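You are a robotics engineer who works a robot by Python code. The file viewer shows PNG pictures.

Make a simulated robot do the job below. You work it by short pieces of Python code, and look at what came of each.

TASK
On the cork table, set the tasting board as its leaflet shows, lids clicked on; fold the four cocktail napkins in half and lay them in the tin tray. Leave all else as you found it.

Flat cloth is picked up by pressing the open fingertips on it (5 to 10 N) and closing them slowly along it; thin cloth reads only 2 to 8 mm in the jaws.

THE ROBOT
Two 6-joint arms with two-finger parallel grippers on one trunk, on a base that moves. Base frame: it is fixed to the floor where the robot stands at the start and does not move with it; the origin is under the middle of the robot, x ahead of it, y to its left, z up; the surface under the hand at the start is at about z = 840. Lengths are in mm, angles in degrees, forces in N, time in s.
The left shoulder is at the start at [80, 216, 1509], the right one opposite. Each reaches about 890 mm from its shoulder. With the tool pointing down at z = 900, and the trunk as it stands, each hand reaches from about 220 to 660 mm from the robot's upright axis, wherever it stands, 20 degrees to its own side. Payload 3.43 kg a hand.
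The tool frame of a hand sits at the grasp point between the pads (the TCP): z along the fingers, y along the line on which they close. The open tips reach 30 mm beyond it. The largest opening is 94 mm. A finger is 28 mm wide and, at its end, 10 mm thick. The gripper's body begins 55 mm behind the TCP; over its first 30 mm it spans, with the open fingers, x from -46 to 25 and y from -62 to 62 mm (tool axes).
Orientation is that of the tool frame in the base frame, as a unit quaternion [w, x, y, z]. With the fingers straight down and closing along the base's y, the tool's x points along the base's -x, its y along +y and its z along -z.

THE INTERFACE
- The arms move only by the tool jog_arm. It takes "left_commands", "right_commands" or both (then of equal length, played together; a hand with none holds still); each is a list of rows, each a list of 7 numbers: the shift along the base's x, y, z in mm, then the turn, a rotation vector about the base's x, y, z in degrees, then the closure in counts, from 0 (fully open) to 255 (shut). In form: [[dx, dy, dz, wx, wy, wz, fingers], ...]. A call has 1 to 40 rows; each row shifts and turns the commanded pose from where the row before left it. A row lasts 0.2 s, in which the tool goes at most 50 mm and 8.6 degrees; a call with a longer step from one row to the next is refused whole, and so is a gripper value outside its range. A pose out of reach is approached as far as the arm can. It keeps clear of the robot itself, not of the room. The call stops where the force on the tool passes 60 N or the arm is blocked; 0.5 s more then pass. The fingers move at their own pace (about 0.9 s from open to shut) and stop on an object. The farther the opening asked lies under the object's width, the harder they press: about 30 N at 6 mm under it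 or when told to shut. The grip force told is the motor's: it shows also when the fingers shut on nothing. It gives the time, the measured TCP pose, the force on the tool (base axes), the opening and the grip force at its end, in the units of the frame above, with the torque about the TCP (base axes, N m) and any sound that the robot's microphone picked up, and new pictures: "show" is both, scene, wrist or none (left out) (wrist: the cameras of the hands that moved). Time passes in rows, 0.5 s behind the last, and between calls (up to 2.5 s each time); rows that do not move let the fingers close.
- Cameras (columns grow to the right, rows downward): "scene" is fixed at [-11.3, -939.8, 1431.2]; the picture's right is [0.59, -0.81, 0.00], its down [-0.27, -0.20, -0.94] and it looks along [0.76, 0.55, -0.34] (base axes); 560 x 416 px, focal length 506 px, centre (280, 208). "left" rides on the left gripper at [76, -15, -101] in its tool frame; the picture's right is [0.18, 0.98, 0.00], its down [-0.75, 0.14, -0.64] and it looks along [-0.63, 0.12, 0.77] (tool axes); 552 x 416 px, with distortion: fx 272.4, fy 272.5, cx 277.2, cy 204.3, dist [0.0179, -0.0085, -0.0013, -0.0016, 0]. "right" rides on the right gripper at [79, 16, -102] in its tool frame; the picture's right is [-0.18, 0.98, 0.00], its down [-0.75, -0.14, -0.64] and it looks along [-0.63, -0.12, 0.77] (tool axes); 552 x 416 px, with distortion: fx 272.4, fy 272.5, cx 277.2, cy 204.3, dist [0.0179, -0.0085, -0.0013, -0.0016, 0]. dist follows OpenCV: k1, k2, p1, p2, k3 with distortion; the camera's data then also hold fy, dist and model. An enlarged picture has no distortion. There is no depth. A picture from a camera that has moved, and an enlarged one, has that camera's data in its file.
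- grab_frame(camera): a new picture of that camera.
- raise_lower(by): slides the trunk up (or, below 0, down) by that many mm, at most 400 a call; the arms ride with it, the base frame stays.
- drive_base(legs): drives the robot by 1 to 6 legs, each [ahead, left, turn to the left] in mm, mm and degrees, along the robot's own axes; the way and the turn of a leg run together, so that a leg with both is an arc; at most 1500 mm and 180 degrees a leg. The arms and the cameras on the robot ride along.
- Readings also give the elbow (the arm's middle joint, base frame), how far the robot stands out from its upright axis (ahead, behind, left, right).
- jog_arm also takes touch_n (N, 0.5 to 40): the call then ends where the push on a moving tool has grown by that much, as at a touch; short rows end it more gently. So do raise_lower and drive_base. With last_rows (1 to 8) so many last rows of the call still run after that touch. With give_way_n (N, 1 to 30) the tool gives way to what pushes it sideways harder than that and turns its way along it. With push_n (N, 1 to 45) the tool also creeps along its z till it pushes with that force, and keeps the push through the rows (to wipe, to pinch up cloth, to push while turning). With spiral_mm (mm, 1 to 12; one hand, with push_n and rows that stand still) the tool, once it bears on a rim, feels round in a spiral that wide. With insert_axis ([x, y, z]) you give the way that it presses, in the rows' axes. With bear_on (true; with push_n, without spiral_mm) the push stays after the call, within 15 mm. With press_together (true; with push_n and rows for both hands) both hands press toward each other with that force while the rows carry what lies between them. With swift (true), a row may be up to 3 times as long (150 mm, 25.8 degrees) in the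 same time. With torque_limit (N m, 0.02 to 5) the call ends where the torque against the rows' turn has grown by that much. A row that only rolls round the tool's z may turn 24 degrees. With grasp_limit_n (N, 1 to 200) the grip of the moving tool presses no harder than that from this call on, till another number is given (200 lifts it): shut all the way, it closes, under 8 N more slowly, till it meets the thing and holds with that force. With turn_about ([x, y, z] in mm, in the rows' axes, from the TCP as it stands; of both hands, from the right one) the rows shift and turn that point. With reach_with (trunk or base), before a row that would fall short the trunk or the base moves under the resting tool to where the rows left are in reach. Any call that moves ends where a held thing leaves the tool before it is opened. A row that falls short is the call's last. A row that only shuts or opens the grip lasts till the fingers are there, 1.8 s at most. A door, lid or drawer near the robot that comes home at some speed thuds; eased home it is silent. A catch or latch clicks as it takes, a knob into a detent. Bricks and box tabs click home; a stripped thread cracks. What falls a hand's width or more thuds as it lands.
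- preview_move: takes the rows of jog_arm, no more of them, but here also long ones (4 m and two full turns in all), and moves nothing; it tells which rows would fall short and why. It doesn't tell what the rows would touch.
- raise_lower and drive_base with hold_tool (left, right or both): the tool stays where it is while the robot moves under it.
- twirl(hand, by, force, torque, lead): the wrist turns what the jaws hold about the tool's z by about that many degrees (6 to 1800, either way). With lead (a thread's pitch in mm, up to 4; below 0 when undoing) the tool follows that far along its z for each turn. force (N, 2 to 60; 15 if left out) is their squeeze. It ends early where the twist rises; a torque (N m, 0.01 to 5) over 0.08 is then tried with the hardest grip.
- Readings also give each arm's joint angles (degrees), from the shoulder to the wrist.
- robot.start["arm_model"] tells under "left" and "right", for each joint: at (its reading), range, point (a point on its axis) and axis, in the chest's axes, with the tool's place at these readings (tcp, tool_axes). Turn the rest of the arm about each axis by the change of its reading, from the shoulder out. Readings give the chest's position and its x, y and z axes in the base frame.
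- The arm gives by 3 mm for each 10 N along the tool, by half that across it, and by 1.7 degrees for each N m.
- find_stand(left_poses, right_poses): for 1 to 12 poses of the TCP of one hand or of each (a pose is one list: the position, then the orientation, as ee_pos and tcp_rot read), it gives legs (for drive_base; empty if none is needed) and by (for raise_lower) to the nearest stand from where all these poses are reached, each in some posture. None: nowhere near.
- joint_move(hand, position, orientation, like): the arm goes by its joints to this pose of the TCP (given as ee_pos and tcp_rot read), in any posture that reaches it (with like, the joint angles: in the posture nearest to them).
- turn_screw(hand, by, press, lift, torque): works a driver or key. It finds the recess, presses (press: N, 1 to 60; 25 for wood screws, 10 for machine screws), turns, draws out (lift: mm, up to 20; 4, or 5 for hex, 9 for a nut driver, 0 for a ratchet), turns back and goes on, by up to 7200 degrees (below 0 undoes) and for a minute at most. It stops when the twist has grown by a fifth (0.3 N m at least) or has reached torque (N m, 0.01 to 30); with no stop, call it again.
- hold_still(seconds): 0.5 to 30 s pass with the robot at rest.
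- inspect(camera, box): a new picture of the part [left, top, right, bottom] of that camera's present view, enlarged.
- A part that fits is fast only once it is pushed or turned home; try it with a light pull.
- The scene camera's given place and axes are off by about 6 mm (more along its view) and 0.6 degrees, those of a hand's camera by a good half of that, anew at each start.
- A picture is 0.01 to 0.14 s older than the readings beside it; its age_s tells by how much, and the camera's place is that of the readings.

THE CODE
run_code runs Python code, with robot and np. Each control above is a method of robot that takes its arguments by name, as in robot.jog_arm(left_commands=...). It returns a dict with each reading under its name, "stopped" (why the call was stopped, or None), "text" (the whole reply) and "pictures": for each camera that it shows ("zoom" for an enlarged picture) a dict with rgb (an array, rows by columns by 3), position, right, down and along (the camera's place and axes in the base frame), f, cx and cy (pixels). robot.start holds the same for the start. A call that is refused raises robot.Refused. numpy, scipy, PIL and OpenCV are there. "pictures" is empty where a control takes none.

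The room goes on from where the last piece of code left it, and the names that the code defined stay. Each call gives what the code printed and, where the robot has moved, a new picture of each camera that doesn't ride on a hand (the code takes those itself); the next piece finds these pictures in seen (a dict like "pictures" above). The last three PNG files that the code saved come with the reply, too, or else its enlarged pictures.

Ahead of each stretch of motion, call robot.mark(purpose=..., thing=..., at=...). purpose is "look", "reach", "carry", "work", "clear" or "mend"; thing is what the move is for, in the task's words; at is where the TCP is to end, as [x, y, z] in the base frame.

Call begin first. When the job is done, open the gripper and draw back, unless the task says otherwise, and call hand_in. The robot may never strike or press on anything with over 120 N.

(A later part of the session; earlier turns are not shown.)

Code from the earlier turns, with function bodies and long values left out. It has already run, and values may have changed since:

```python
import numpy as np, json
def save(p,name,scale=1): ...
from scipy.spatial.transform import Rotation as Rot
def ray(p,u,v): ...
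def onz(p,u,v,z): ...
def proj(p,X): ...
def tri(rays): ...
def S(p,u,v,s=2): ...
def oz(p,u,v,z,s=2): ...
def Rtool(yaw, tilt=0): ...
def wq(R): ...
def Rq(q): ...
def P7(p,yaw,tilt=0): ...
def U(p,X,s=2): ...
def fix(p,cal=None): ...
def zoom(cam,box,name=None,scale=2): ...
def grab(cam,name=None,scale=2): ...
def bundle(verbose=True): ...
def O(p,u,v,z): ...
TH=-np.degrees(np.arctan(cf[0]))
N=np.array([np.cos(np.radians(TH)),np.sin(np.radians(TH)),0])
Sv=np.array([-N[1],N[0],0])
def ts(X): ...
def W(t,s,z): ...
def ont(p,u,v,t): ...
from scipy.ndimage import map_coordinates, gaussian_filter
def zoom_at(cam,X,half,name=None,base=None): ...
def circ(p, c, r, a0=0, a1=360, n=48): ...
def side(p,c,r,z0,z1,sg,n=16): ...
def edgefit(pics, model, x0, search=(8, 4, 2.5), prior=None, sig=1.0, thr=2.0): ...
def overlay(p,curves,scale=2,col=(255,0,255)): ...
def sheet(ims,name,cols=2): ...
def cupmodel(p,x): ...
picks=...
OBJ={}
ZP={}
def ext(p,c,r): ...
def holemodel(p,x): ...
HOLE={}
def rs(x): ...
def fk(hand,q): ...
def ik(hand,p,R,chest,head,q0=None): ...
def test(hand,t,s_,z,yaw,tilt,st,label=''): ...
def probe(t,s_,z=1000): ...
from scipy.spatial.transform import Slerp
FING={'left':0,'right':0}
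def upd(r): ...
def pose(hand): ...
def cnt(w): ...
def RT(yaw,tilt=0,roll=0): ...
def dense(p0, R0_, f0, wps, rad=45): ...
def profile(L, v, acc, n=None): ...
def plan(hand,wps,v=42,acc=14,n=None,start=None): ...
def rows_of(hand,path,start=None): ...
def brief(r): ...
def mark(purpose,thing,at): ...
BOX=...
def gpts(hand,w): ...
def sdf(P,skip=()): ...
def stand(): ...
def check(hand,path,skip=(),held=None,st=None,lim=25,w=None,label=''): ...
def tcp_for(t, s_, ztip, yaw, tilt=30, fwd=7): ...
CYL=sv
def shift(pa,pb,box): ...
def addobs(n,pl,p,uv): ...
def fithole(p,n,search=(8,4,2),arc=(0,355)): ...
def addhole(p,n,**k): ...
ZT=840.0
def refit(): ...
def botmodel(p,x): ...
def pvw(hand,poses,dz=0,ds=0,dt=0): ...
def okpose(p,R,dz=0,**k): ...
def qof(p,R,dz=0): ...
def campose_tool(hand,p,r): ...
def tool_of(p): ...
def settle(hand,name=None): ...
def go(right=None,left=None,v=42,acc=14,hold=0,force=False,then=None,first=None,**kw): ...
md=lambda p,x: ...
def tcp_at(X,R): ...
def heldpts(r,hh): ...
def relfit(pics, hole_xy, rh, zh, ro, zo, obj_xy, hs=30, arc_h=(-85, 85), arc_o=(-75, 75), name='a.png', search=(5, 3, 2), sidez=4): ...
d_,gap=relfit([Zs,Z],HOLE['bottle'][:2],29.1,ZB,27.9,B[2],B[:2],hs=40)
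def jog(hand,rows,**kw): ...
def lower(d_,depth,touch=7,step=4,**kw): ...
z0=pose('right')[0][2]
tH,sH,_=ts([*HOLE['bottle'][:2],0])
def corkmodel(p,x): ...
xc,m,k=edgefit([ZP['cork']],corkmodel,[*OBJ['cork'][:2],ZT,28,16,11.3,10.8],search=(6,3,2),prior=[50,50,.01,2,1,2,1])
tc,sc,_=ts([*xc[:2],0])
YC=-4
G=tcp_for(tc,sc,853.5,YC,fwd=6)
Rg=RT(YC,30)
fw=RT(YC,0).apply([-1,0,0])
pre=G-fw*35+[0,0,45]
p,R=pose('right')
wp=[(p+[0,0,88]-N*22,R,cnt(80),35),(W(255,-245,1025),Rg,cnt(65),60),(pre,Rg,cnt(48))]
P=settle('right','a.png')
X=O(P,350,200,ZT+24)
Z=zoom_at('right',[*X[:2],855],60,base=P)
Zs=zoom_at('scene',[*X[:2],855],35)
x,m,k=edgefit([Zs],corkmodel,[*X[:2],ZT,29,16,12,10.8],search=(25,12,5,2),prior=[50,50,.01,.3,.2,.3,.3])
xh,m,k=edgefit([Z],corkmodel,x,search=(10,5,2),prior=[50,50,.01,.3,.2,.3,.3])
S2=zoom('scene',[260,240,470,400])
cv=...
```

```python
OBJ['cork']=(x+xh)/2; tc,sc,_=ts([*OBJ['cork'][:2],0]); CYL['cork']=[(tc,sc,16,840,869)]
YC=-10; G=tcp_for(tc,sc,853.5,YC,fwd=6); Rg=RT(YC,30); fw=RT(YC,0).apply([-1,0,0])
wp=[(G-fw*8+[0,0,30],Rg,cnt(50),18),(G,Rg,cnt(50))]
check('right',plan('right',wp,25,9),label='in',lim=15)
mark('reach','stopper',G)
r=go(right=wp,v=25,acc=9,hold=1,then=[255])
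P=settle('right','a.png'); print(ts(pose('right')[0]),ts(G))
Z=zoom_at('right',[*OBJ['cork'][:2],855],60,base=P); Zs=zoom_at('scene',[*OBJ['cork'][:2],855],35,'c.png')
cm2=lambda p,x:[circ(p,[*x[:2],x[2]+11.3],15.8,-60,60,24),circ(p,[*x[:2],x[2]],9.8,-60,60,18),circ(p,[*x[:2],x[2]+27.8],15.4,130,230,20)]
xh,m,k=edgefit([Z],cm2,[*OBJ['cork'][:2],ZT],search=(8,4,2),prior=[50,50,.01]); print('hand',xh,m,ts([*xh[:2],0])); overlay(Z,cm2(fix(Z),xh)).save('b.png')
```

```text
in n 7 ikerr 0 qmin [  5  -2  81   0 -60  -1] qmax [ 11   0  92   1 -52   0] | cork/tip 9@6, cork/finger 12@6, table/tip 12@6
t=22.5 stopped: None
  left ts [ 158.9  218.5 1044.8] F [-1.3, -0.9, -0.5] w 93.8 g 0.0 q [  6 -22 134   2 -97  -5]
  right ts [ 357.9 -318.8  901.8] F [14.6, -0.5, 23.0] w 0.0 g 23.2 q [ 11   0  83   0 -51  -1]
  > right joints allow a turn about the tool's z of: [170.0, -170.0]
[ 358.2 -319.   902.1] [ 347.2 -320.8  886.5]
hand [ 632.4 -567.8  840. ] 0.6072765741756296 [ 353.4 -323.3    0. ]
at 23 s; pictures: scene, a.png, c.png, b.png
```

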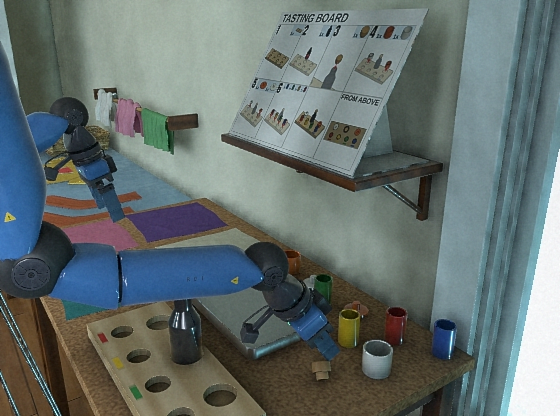

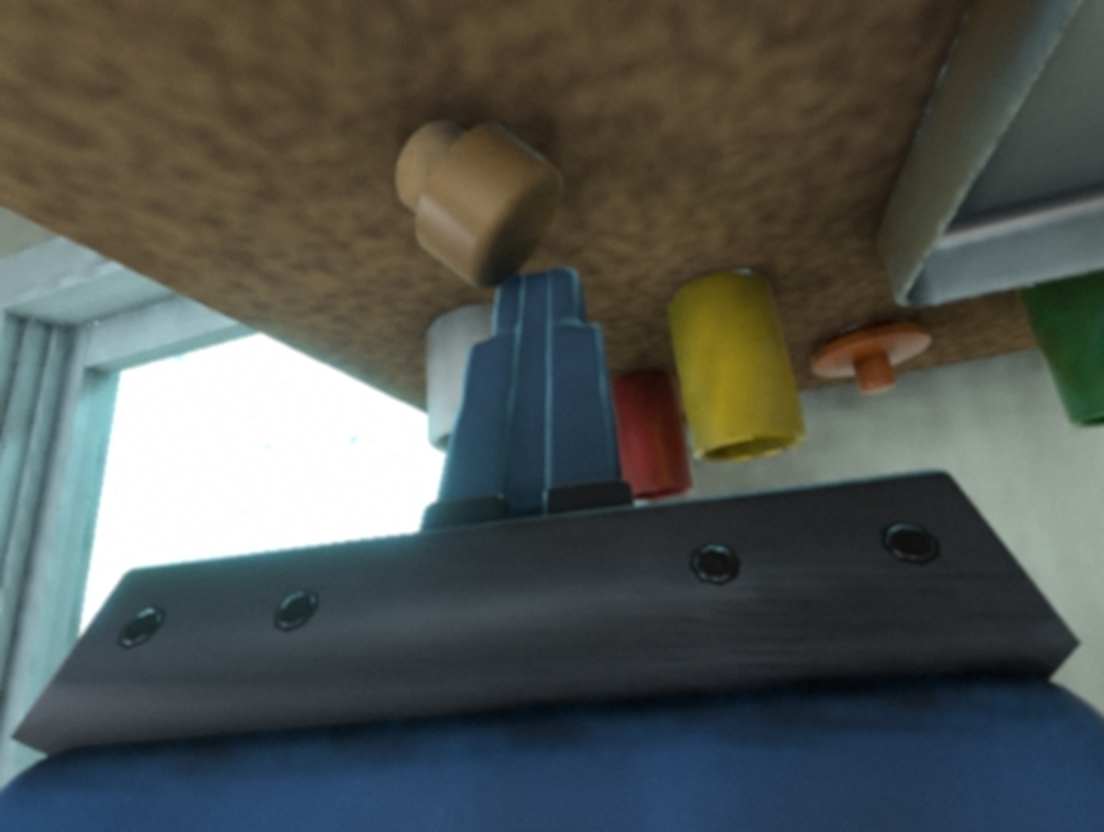

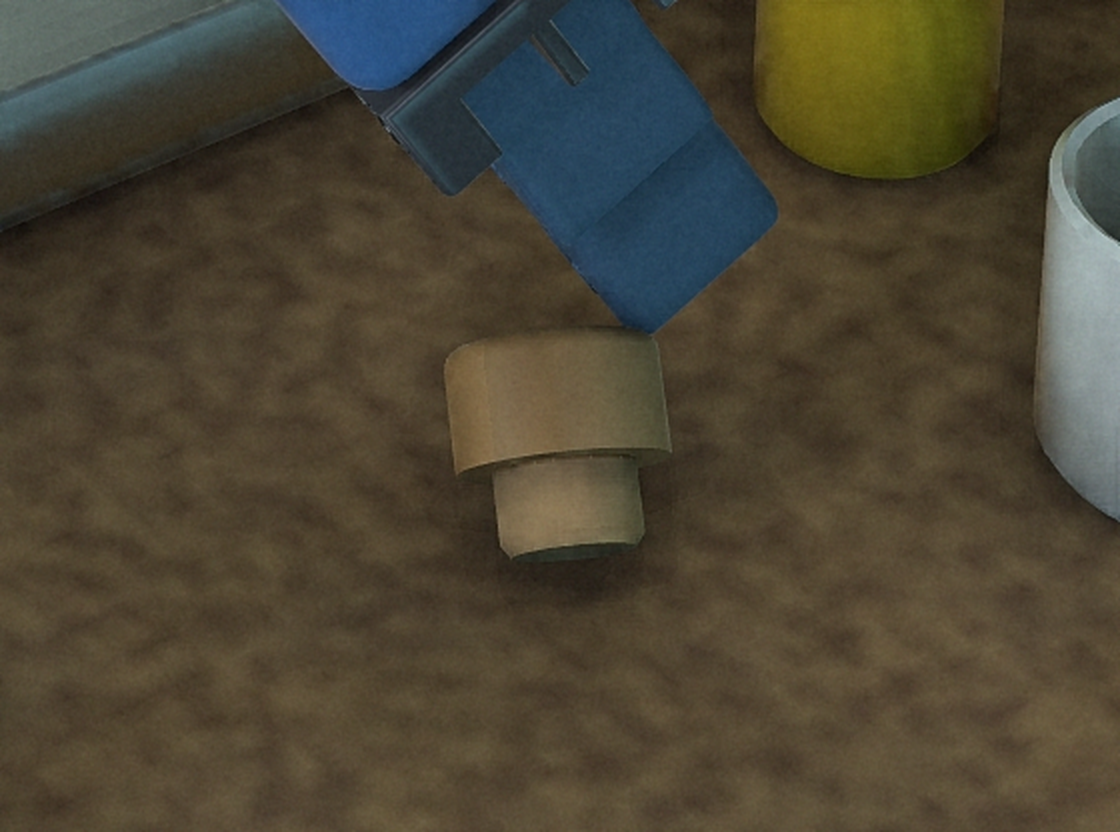

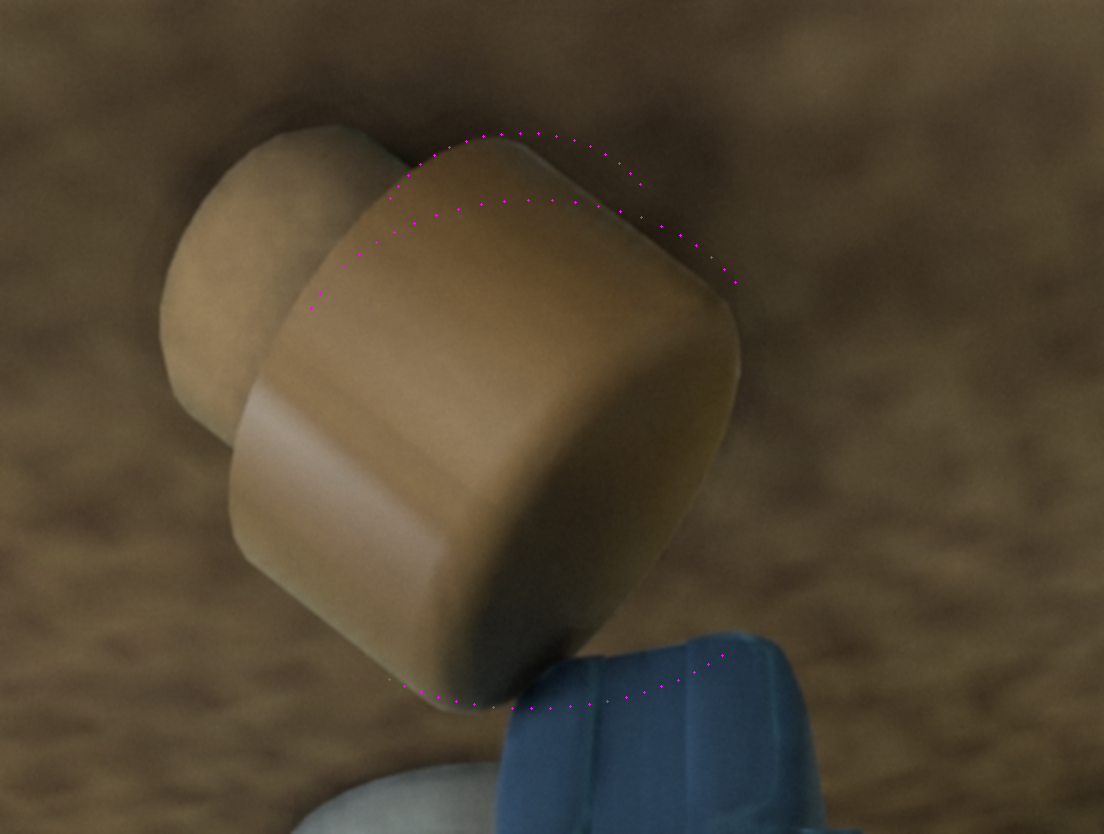

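```python
print(r['text'])
r2=upd(robot.hold_still(seconds=0.5)); brief(r2); print(r2['right_torque'],r2['right_elbow'],r2['chest position'],r2['chest axes'])
zoom('scene',[0,200,290,416],'a.png'); zoom('scene',[215,270,365,390],'b.png'); grab('right','c.png')
```

```text
time_s: 22.5
left_ee_pos: [630.5, 7.9, 1044.8]
left_tcp_rot: [0.13, 0.163, 0.978, -0.023]
left_force: [-1.3, -0.9, -0.5]
left_mean force: [-1.07, -0.94, 0.18]
left_torque: [0.08, -0.26, 0.26]
left_gripper_width: 93.8
left_finger_force: 0.0
left_joint angles: [5.6, -22.0, 0.0, 133.9, 1.6, -96.8, -5.2]
left_elbow: [280.0, 95.0, 1159.0]
right_ee_pos: [638.2, -565.0, 901.8]
right_tcp_rot: [0.273, 0.24, 0.928, -0.074]
right_force: [14.6, -0.5, 23.0]
right_mean force: [7.14, -5.1, 23.97]
right_torque: [-0.67, -0.83, 0.23]
right_gripper_width: 0.0
right_finger_force: 23.2
right_joint angles: [11.1, 0.3, 0.0, 83.1, 0.4, -50.6, -1.2]
right_elbow: [272.0, -356.0, 1146.0]
right joints allow a turn about the tool's z of: [170.0, -170.0]
trunk travel left (down, up): [-840.0, 0.0]
robot x, y, heading: [230.6, -107.0, -18.8]
stands out: [560.0, 390.0, 360.0, 370.0]
chest position: [232.6, -103.7, 1508.5]
chest axes: [[0.9458, -0.3246, 0.0006], [0.3246, 0.9458, -0.0017], [0.0, 0.0018, 1.0]]
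t=23.5 stopped: None
  left ts [ 159.3  217.8 1044.8] F [-1.0, -1.1, 0.1] w 93.8 g 0.1 q [  6 -22 134   2 -97  -5]
  right ts [ 357.2 -319.7  900.8] F [14.8, -0.8, 20.9] w 0.0 g 23.1 q [ 11   0  83   1 -51  -1]
[-0.68, -0.7, 0.21] [271.0, -356.0, 1146.0] [232.9, -104.1, 1508.4] [[0.9455, -0.3255, 0.0002], [0.3255, 0.9455, -0.0018], [0.0004, 0.0017, 1.0]]
at 24 s; pictures: scene, a.png, b.png, c.png
```

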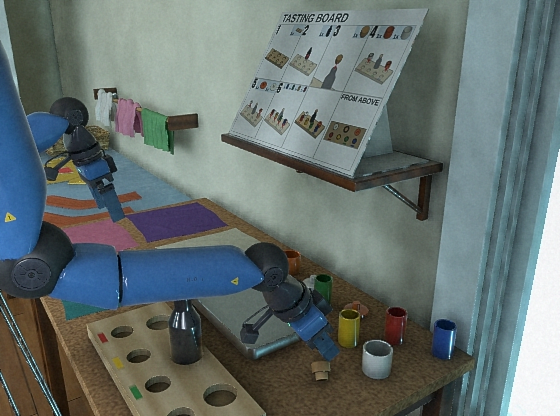

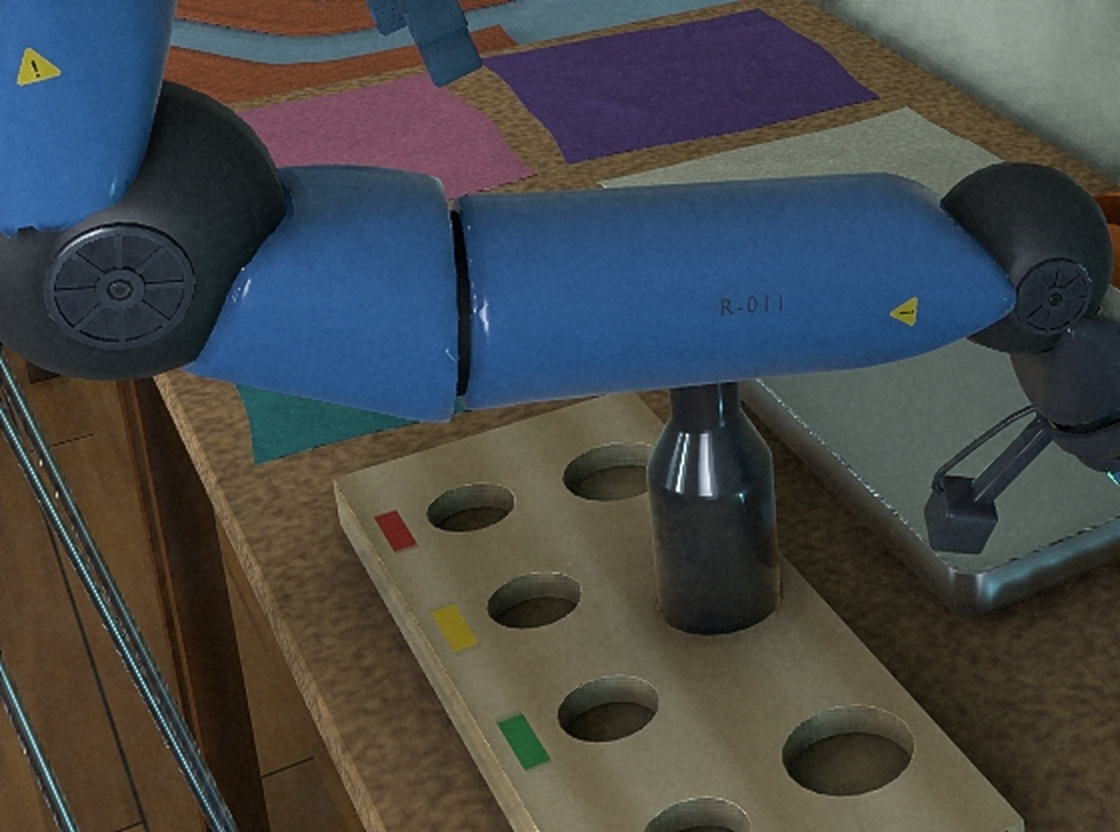

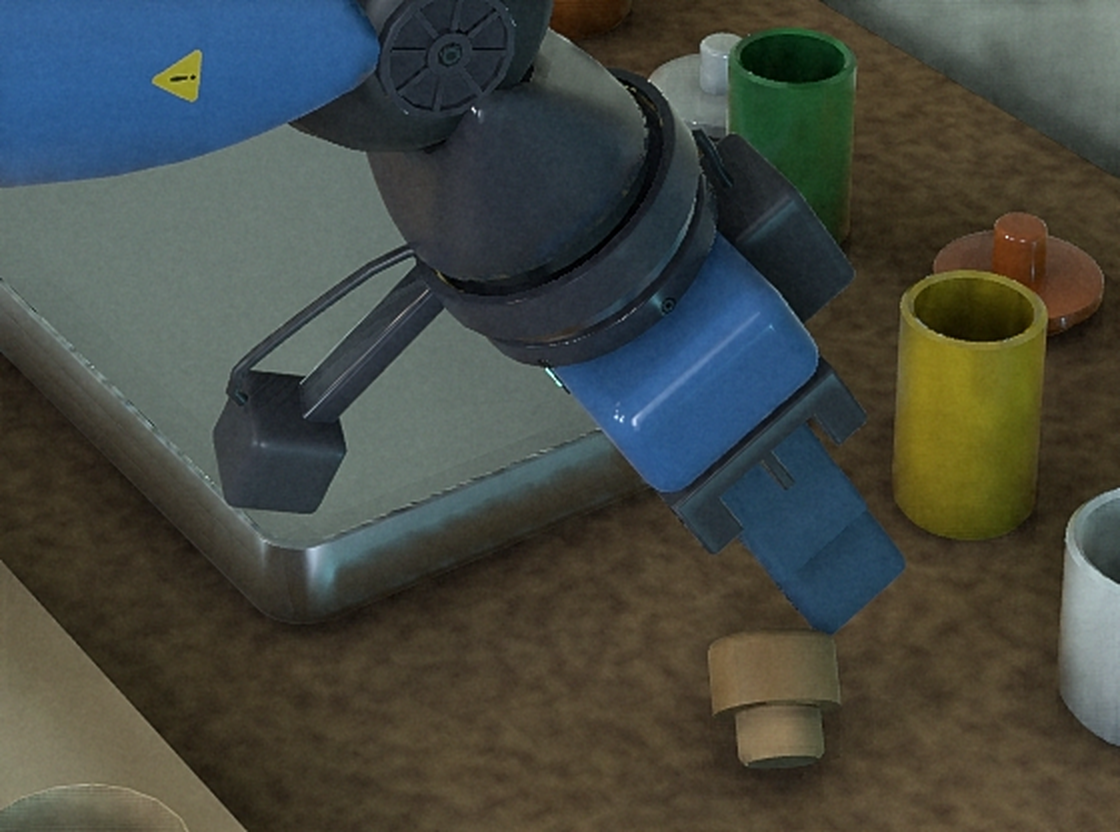

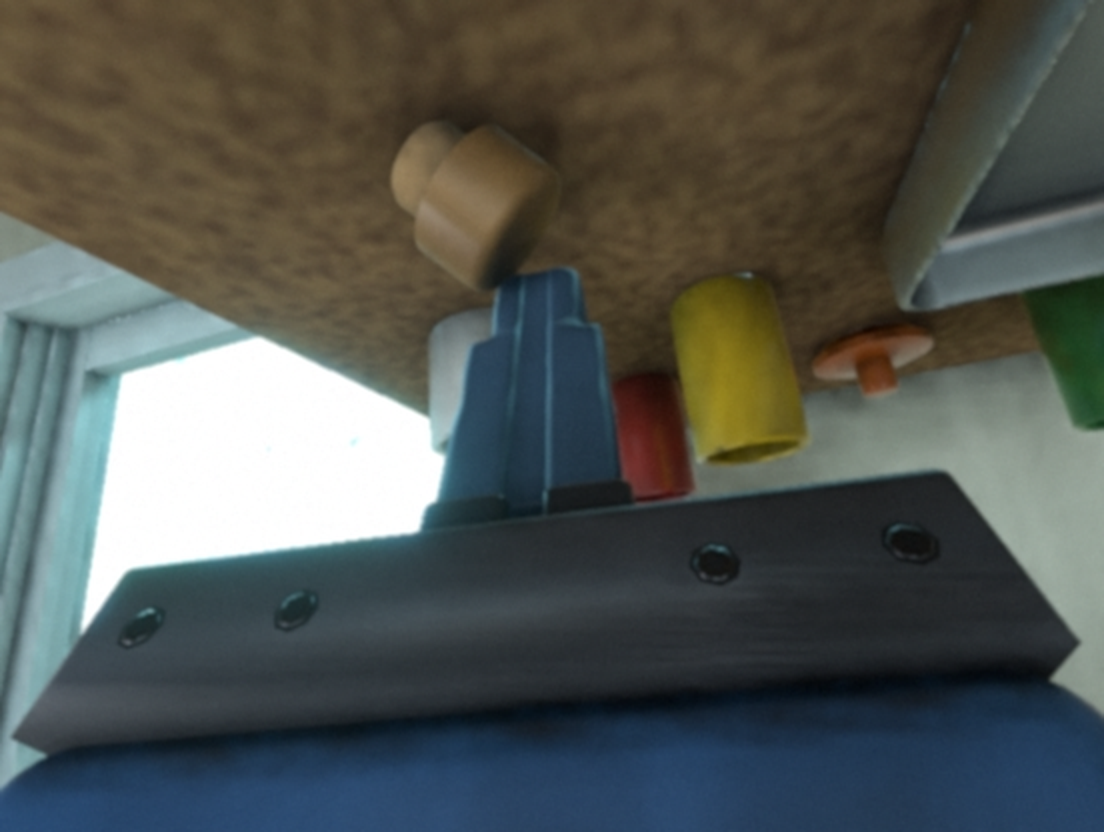

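```python
p,R=pose('right')
mark('mend','stopper',p+[0,0,45])
rows=[[0,0,5,0,0,0,255],[0,0,10,0,0,0,255],[0,0,14,0,0,0,255],[0,0,16,0,0,0,cnt(54)],[0,0,11,0,0,0,cnt(54)],[0,0,4,0,0,0,cnt(54)],[0,0,0,0,0,0,cnt(54)]]
r=jog('right',rows)
P=settle('right','a.png'); print(ts(pose('right')[0]),np.degrees((pose('right')[1]*Rg.inv()).as_rotvec()))
Z=zoom_at('right',[*OBJ['cork'][:2],855],60,'b.png',base=P); Zs=zoom_at('scene',[*OBJ['cork'][:2],855],35,'c.png')
```

```text
t=25.2 stopped: None
  left ts [ 159.7  216.  1045.6] F [-0.5, -1.0, 0.0] w 93.8 g 0.1 q [  6 -22 134   2 -97  -5]
  right ts [ 346.8 -320.5  946.2] F [-1.1, 0.9, -2.9] w 54.1 g 0.0 q [ 12  -1  94   1 -62  -1]
  > right joints allow a turn about the tool's z of: [170.0, -170.0]
[ 347.5 -320.3  946.2] [-0.1 -0.4  0.2]
at 25 s; pictures: scene, a.png, b.png, c.png
```

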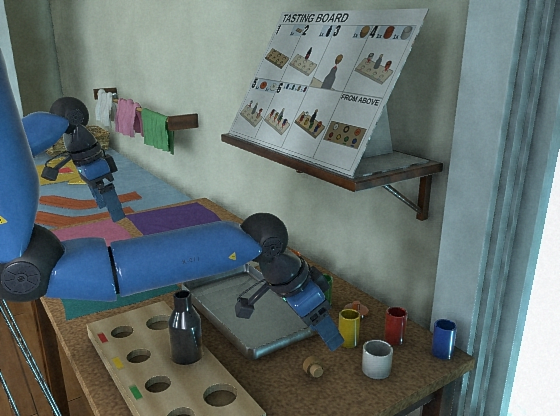

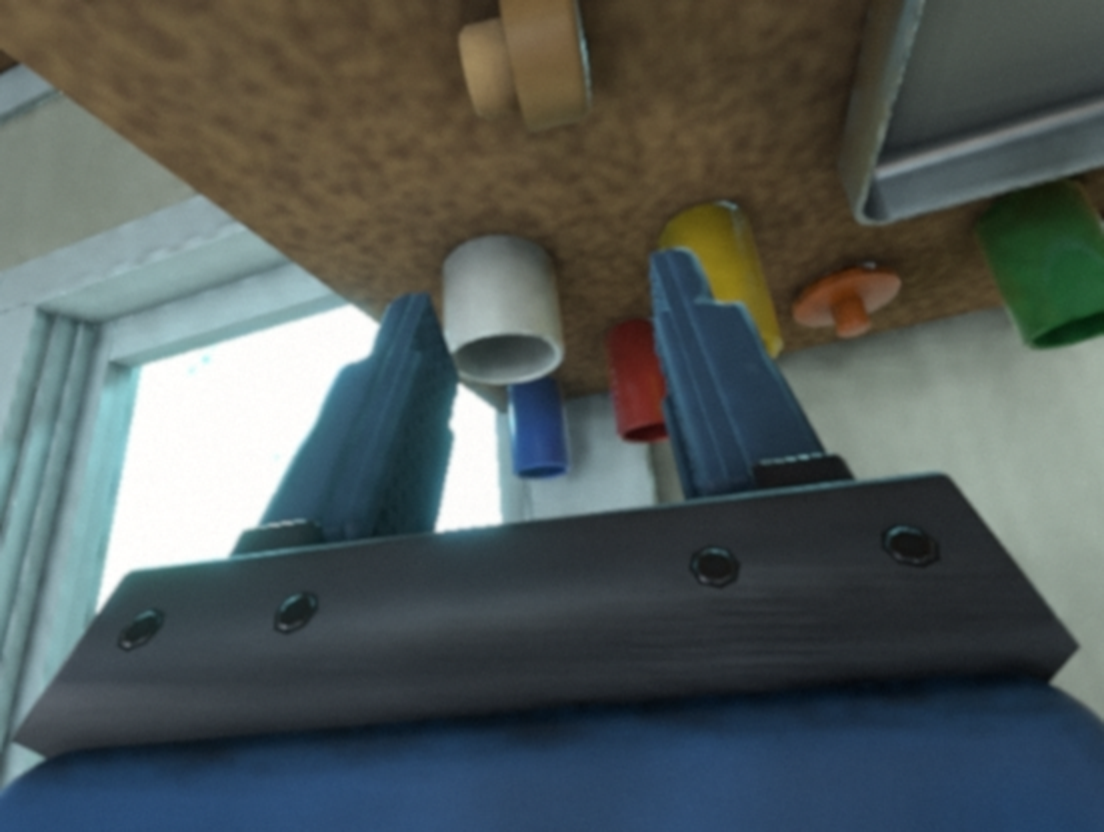

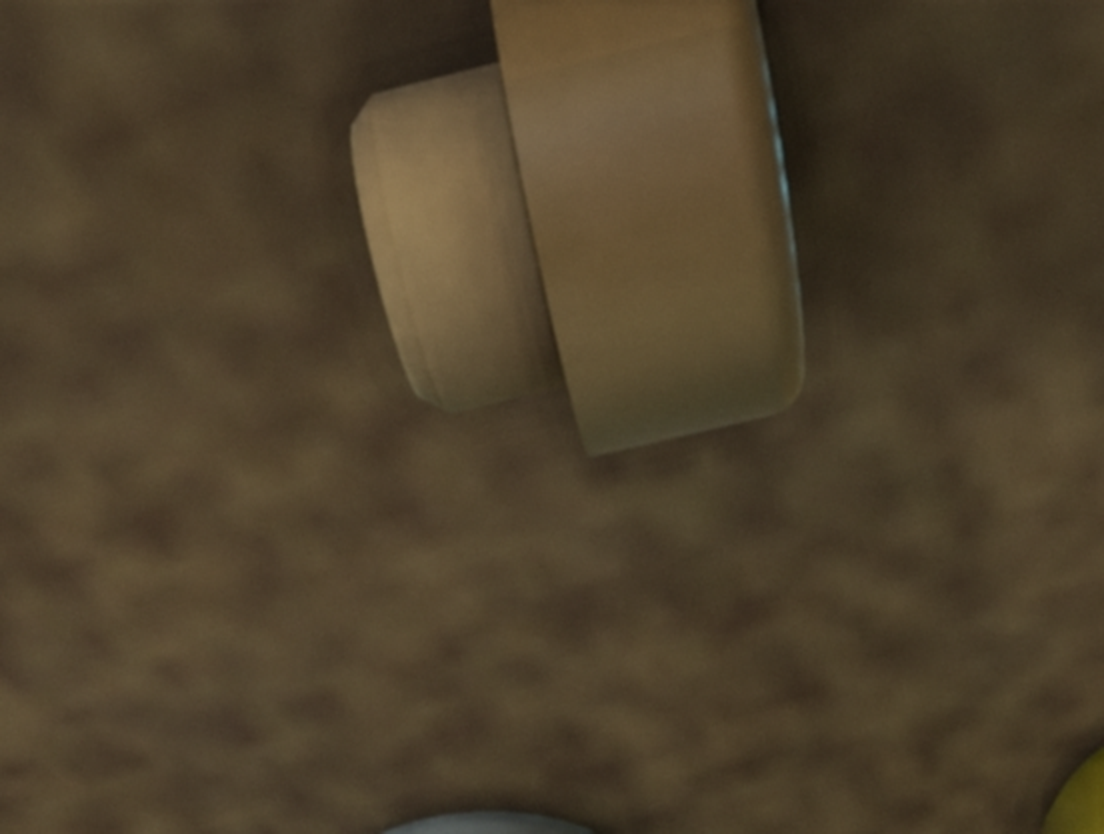

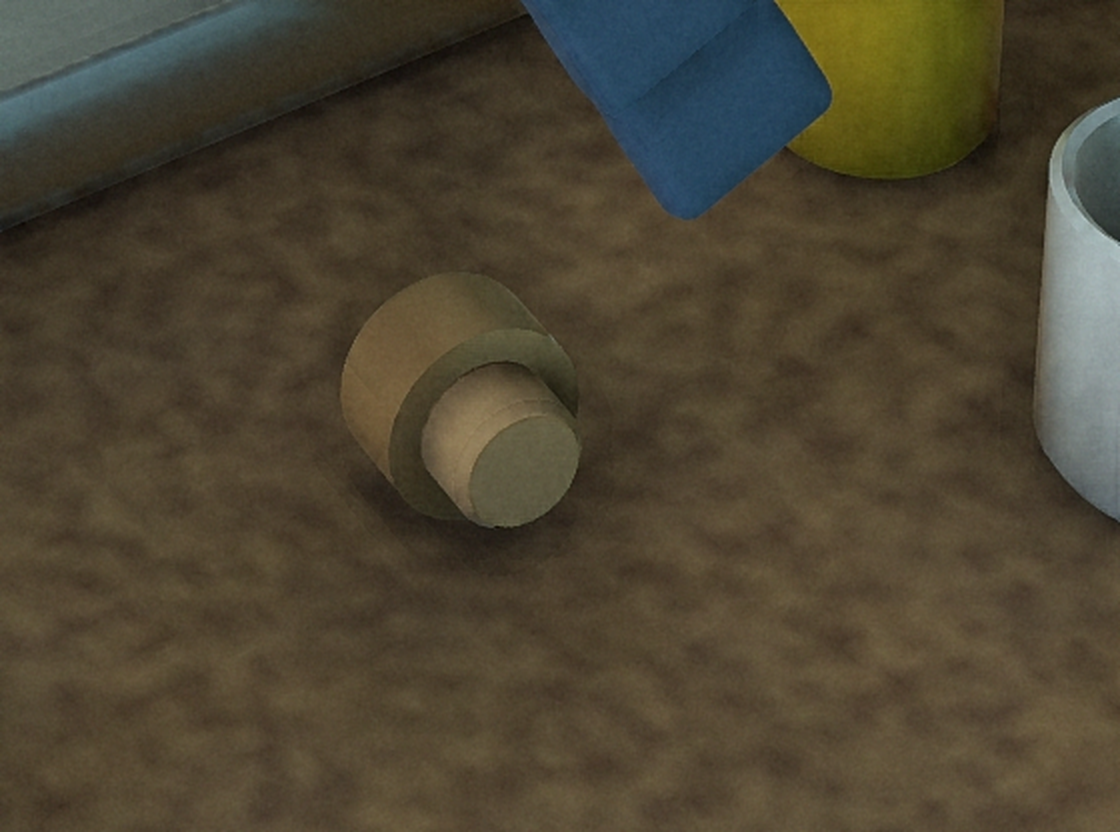

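```python
def frame_of(ax):
    ax=np.asarray(ax,float)/np.linalg.norm(ax); e1=np.cross(ax,[0.3,0.5,0.81]); e1/=np.linalg.norm(e1); return ax,e1,np.cross(ax,e1)
def circ3(p,c,ax,r,a0,a1,n):
    ax=np.asarray(ax)/np.linalg.norm(ax); v=np.asarray(p['position'])-c; v=v-ax*(v@ax); v/=np.linalg.norm(v); w=np.cross(ax,v); a_=np.radians(np.linspace(a0,a1,n))
    return c+r*(np.outer(np.cos(a_),v)+np.outer(np.sin(a_),w))
def side3(p,c,ax,r,l0,l1,sg,n):
    ax=np.asarray(ax)/np.linalg.norm(ax); v=np.asarray(p['position'])-c; v=v-ax*(v@ax); D=np.linalg.norm(v); v/=D; w=np.cross(ax,v); b=np.arccos(r/D)
    return c+r*(np.cos(b)*v+sg*np.sin(b)*w)+np.outer(np.linspace(l0,l1,n),ax)
def axof(az,el): return np.array([np.cos(np.radians(az))*np.cos(np.radians(el)),np.sin(np.radians(az))*np.cos(np.radians(el)),np.sin(np.radians(el))])
def lying(p,x):
    c=np.array(x[:3]); ax=axof(x[3],x[4])  # c: centre of the head's underside
    cv=[circ3(p,c,ax,16,-80,80,24),side3(p,c,ax,16,2,14,1,8),side3(p,c,ax,16,2,14,-1,8),side3(p,c,ax,10.9,-9,-4,1,5),side3(p,c,ax,10.9,-9,-4,-1,5)]
    cv.append(circ3(p,c-ax*x[5],ax,9.6,*((0,350) if p['cam']=='scene' else (-80,80)),30))
    if p['cam']!='scene': cv.append(circ3(p,c+ax*x[6],ax,14.8,-70,70,20))
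    return cv
c0=O(Zs,482,423,856); s0=O(Zs,525,471,856); dv=c0-s0; az=np.degrees(np.arctan2(dv[1],dv[0])); print(ts(c0),az-TH,np.linalg.norm(dv))
Zs2=zoom_at('scene',[*OBJ['cork'][:2],855],35); print('change',np.abs(gaussian_filter((Zs2['rgb'].astype(float)-Zs['rgb'])[...,0],2)).max())
for pics in([Zs2],[Zs2,Z]):
    xl,m,k=edgefit(pics,lying,[*c0,az,0,12,16.3],search=(12,6,3,2),prior=[20,20,.2,20,1,1,1]); print(ts(xl[:3]),xl[3]-TH,xl[4:],m)
sheet([overlay(p_,lying(fix(p_),xl),1.5) for p_ in(Zs2,Z)],'a.png')
```

```text
[ 341.5 -317.6  856. ] 82.87974624673535 12.278773183970094
change 4.013366255288445
[ 341.7 -317.4  856. ] 81.525781241841 [ 0.2 12.3 16.3] 0.2948589463039144
[ 341.8 -317.5  855.8] 81.07799048521068 [-1.1 12.2 17.5] 0.2924080345577429
at 25 s; pictures: a.png
```

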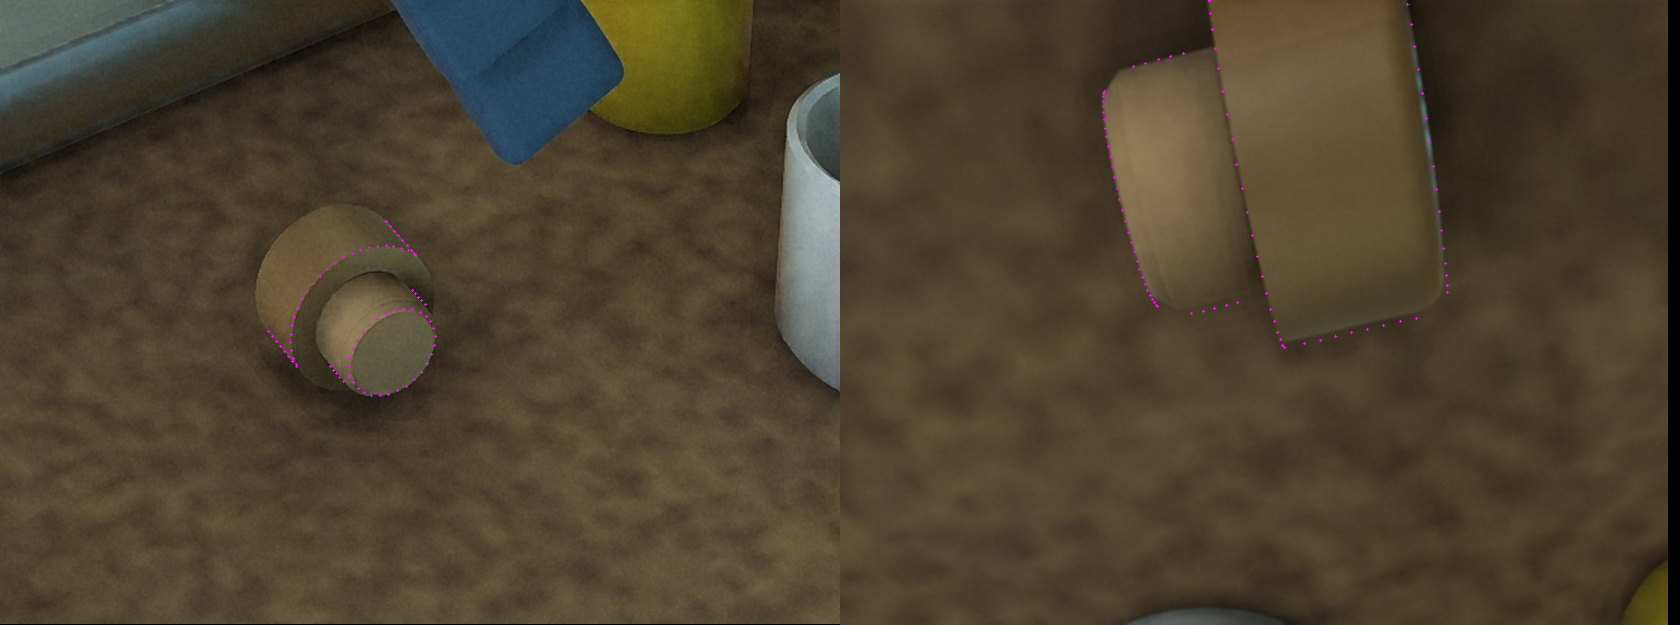

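```python
def lagged(hand,path,tau=0.2):
    p,R=pose(hand); a_=1-np.exp(-0.1/tau); out=[]; pp,Rp=p,R
    for q,Q,f_ in list(path)+[path[-1]]*3:
        for w_ in(.5,1):
            qq=pp+(q-pp)*w_; QQ=Rot.from_rotvec((Q*Rp.inv()).as_rotvec()*w_)*Rp
            p=p+(qq-p)*a_; R=Rot.from_rotvec((QQ*R.inv()).as_rotvec()*a_)*R
        pp,Rp=q,Q; out.append((p,R,f_))
    return out
def chk(hand,wp,v=42,acc=14,**k):
    path=plan(hand,wp,v,acc); lb=k.pop('label',''); check(hand,path,label=lb,**k); check(hand,lagged(hand,path),label=lb+' lag',**k)
cl=xl[:3].copy(); axl=axof(TH+81.3,0); tq,sq,_=ts(cl+axl*3); CYL['cork']=[(tq,sq,20,840,872)]
Rg=RT(81.3,-40); G=cl+axl*3-Rg.apply([5.4,0,30]); print(ts(G))
pre=G+[0,0,48]
p,R=pose('right')
wp=[(pre+[0,0,30],Slerp([0,1],Rot.concatenate([R,Rg]))([.8])[0],cnt(56)),(pre,Rg,cnt(56))]
chk('right',wp,label='turn',lim=30); check('right',[(G,Rg,cnt(56))],lim=30)
print(robot.preview_move(right_commands=rows_of('right',plan('right',wp)+[(G,Rg,0)]))['text'])
```

```text
[ 345.7 -291.4  875.3]
turn n 19 ikerr 0 qmin [ -9  -1  56 -38 -96 -68] qmax [ 11  21  94   1 -63  -2] | shelf/wrist 12@12, shelf/forearm 12@12, cork/tip 23@18
turn lag n 22 ikerr 0 qmin [ -9  -1  57 -38 -95 -68] qmax [ 11  21  94   1 -63  -2] | shelf/wrist 12@13, shelf/forearm 12@13, cork/tip 23@21
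 n 1 ikerr 0 qmin [ -9  27  38 -38 -81 -60] qmax [ -9  27  38 -38 -81 -60] | table/tip 2@0, cork/tip 8@0, cork/finger 10@0, table/finger 18@0, trayR/body 19@0, trayF/body 30@0, yellow/body 30@0
every row is in reach
at 25 s; pictures: scene
```

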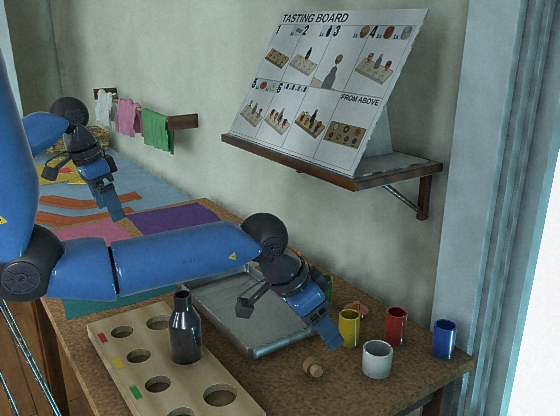

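```python
BOX['table']=(0,626,-440,657,810,840); BOX['board']=(48,208,-378,38,840,866.5)
wp=[(pre+[0,0,2]-N*14-Sv*10,Slerp([0,1],Rot.concatenate([R,Rg]))([.6])[0],cnt(56)),(pre,Rg,cnt(56))]
chk('right',wp,label='turn',lim=30)
mark('mend','stopper',G)
r=go(right=wp,hold=1)
P=settle('right','a.png'); print(ts(pose('right')[0]),ts(pre),np.degrees((pose('right')[1]*Rg.inv()).as_rotvec()))
Z=zoom_at('right',cl,55,base=P); Zs=zoom_at('scene',cl,35)
sheet([overlay(p_,lying(fix(p_),xl),1.5) for p_ in(Zs,Z)],'b.png')
```

```text
turn n 19 ikerr 0 qmin [ -9  -1  56 -38 -92 -68] qmax [ 11  21  94   1 -63  -2] | cork/tip 22@14
turn lag n 22 ikerr 0 qmin [ -9  -1  57 -38 -92 -68] qmax [ 11  21  94   1 -63  -2] | cork/tip 22@15
t=29.3 stopped: None
  left ts [ 159.7  216.3 1045.2] F [0.3, -1.1, 0.4] w 93.8 g 0.1 q [  6 -22 134   2 -97  -5]
  right ts [ 345.6 -291.7  923.8] F [-1.0, -5.8, -2.1] w 56.1 g 0.1 q [ -9  21  57 -38 -92 -68]
  > right joints allow a turn about the tool's z of: [240.0, -100.0]
[ 346.8 -292.7  923.5] [ 345.7 -291.4  923.3] [-0.4 -0.3  0. ]
at 29 s; pictures: scene, a.png, b.png
```

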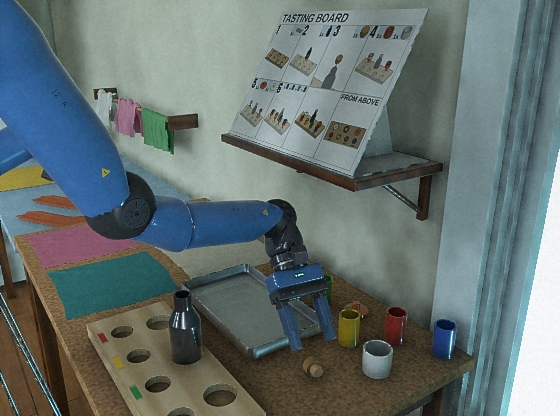

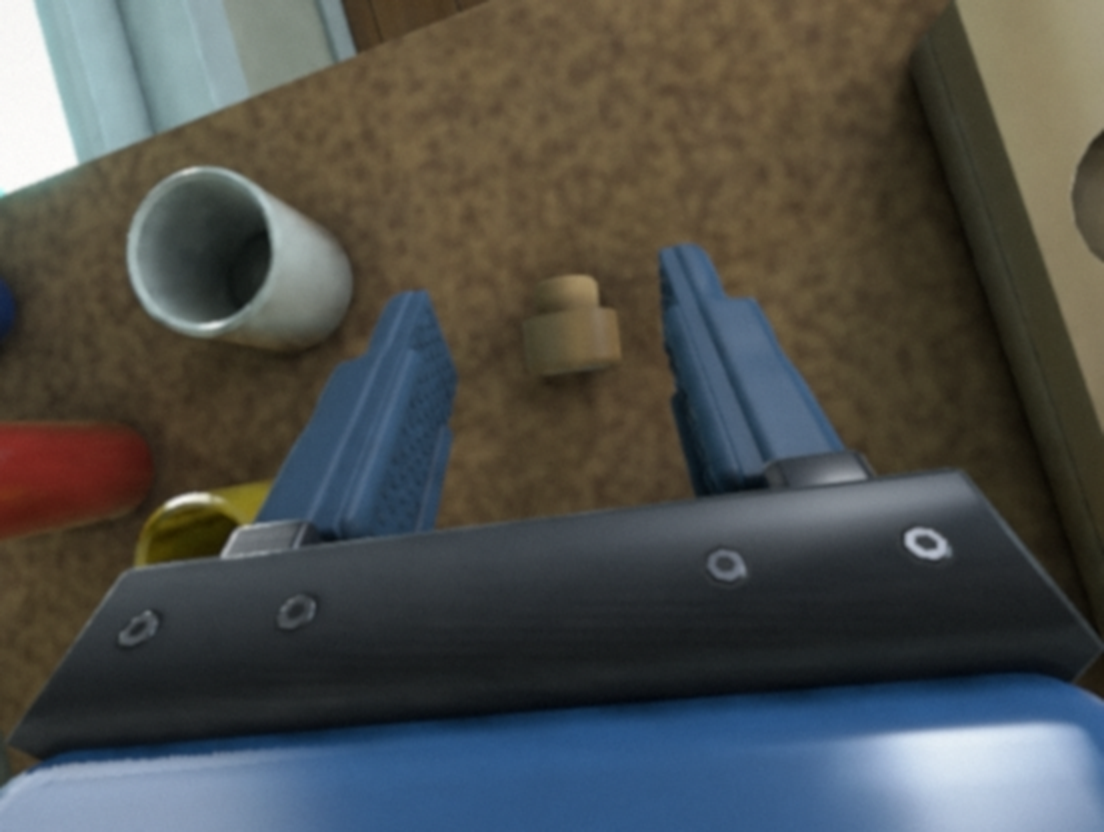

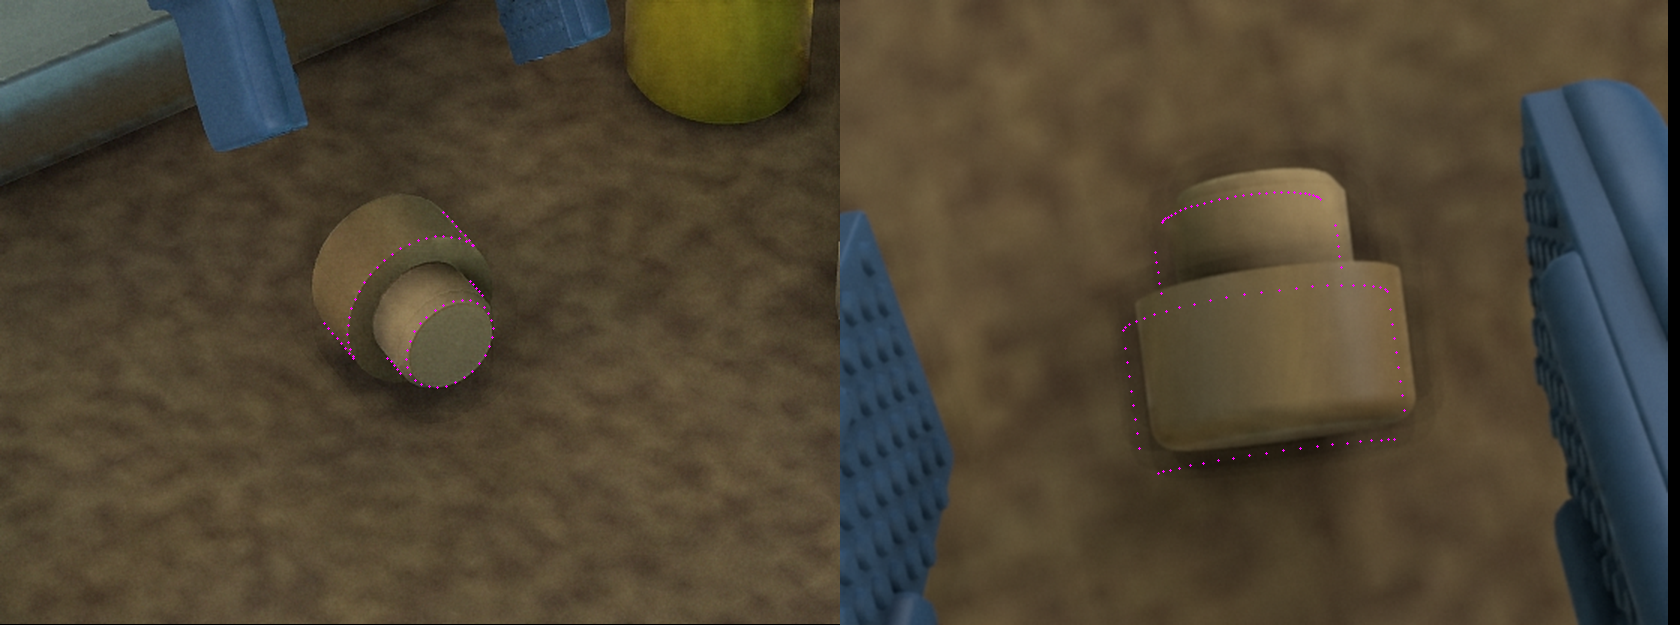

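```python
xh,m,k=edgefit([Z],lying,xl,search=(20,10,4,2),prior=[20,20,.1,20,.5,.5,.5]); print(ts(xh[:3]),xh[3]-TH,xh[4:],m)
cl2=0.65*xh[:3]+0.35*cl; cl2[2]=856
G=cl2+axl*3-Rg.apply([5.4,0,30])+[0,0,0.5]
mark('mend','stopper',G)
r=go(right=[(G,Rg,cnt(56))],v=16,acc=7,hold=1)
P=settle('right','a.png'); err=pose('right')[0]-G; print(err)
Zs=zoom_at('scene',cl,35,'b.png')
if np.linalg.norm(err)<3 and abs(r['right_force'][2])<8:
    r=jog('right',[[0,0,0,0,0,0,255]])
    P=settle('right','c.png')
```

```text
[ 339.8 -319.9  855.8] 80.64838497838622 [-1.1 12.1 18.8] 0.2501613738924795
t=30.8 stopped: None
  left ts [ 159.7  216.2 1045.2] F [0.2, -1.1, 0.0] w 93.8 g 0.0 q [  6 -22 134   2 -97  -5]
  right ts [ 342.9 -291.3  875.4] F [-1.5, -8.4, 0.1] w 56.1 g 0.1 q [ -9  26  39 -38 -82 -61]
  > right joints allow a turn about the tool's z of: [230.0, -110.0]
[ 0.2  0.9 -1. ]
t=31.8 stopped: None
  left ts [ 159.6  216.2 1045.2] F [0.3, -1.6, -0.3] w 93.8 g 0.2 q [  6 -22 134   2 -97  -5]
  right ts [ 342.8 -291.8  876.1] F [-2.2, -8.1, -0.3] w 30.3 g 29.8 q [ -9  26  40 -38 -82 -61]
  > right joints allow a turn about the tool's z of: [230.0, -110.0]
at 32 s; pictures: scene, a.png, b.png, c.png
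```

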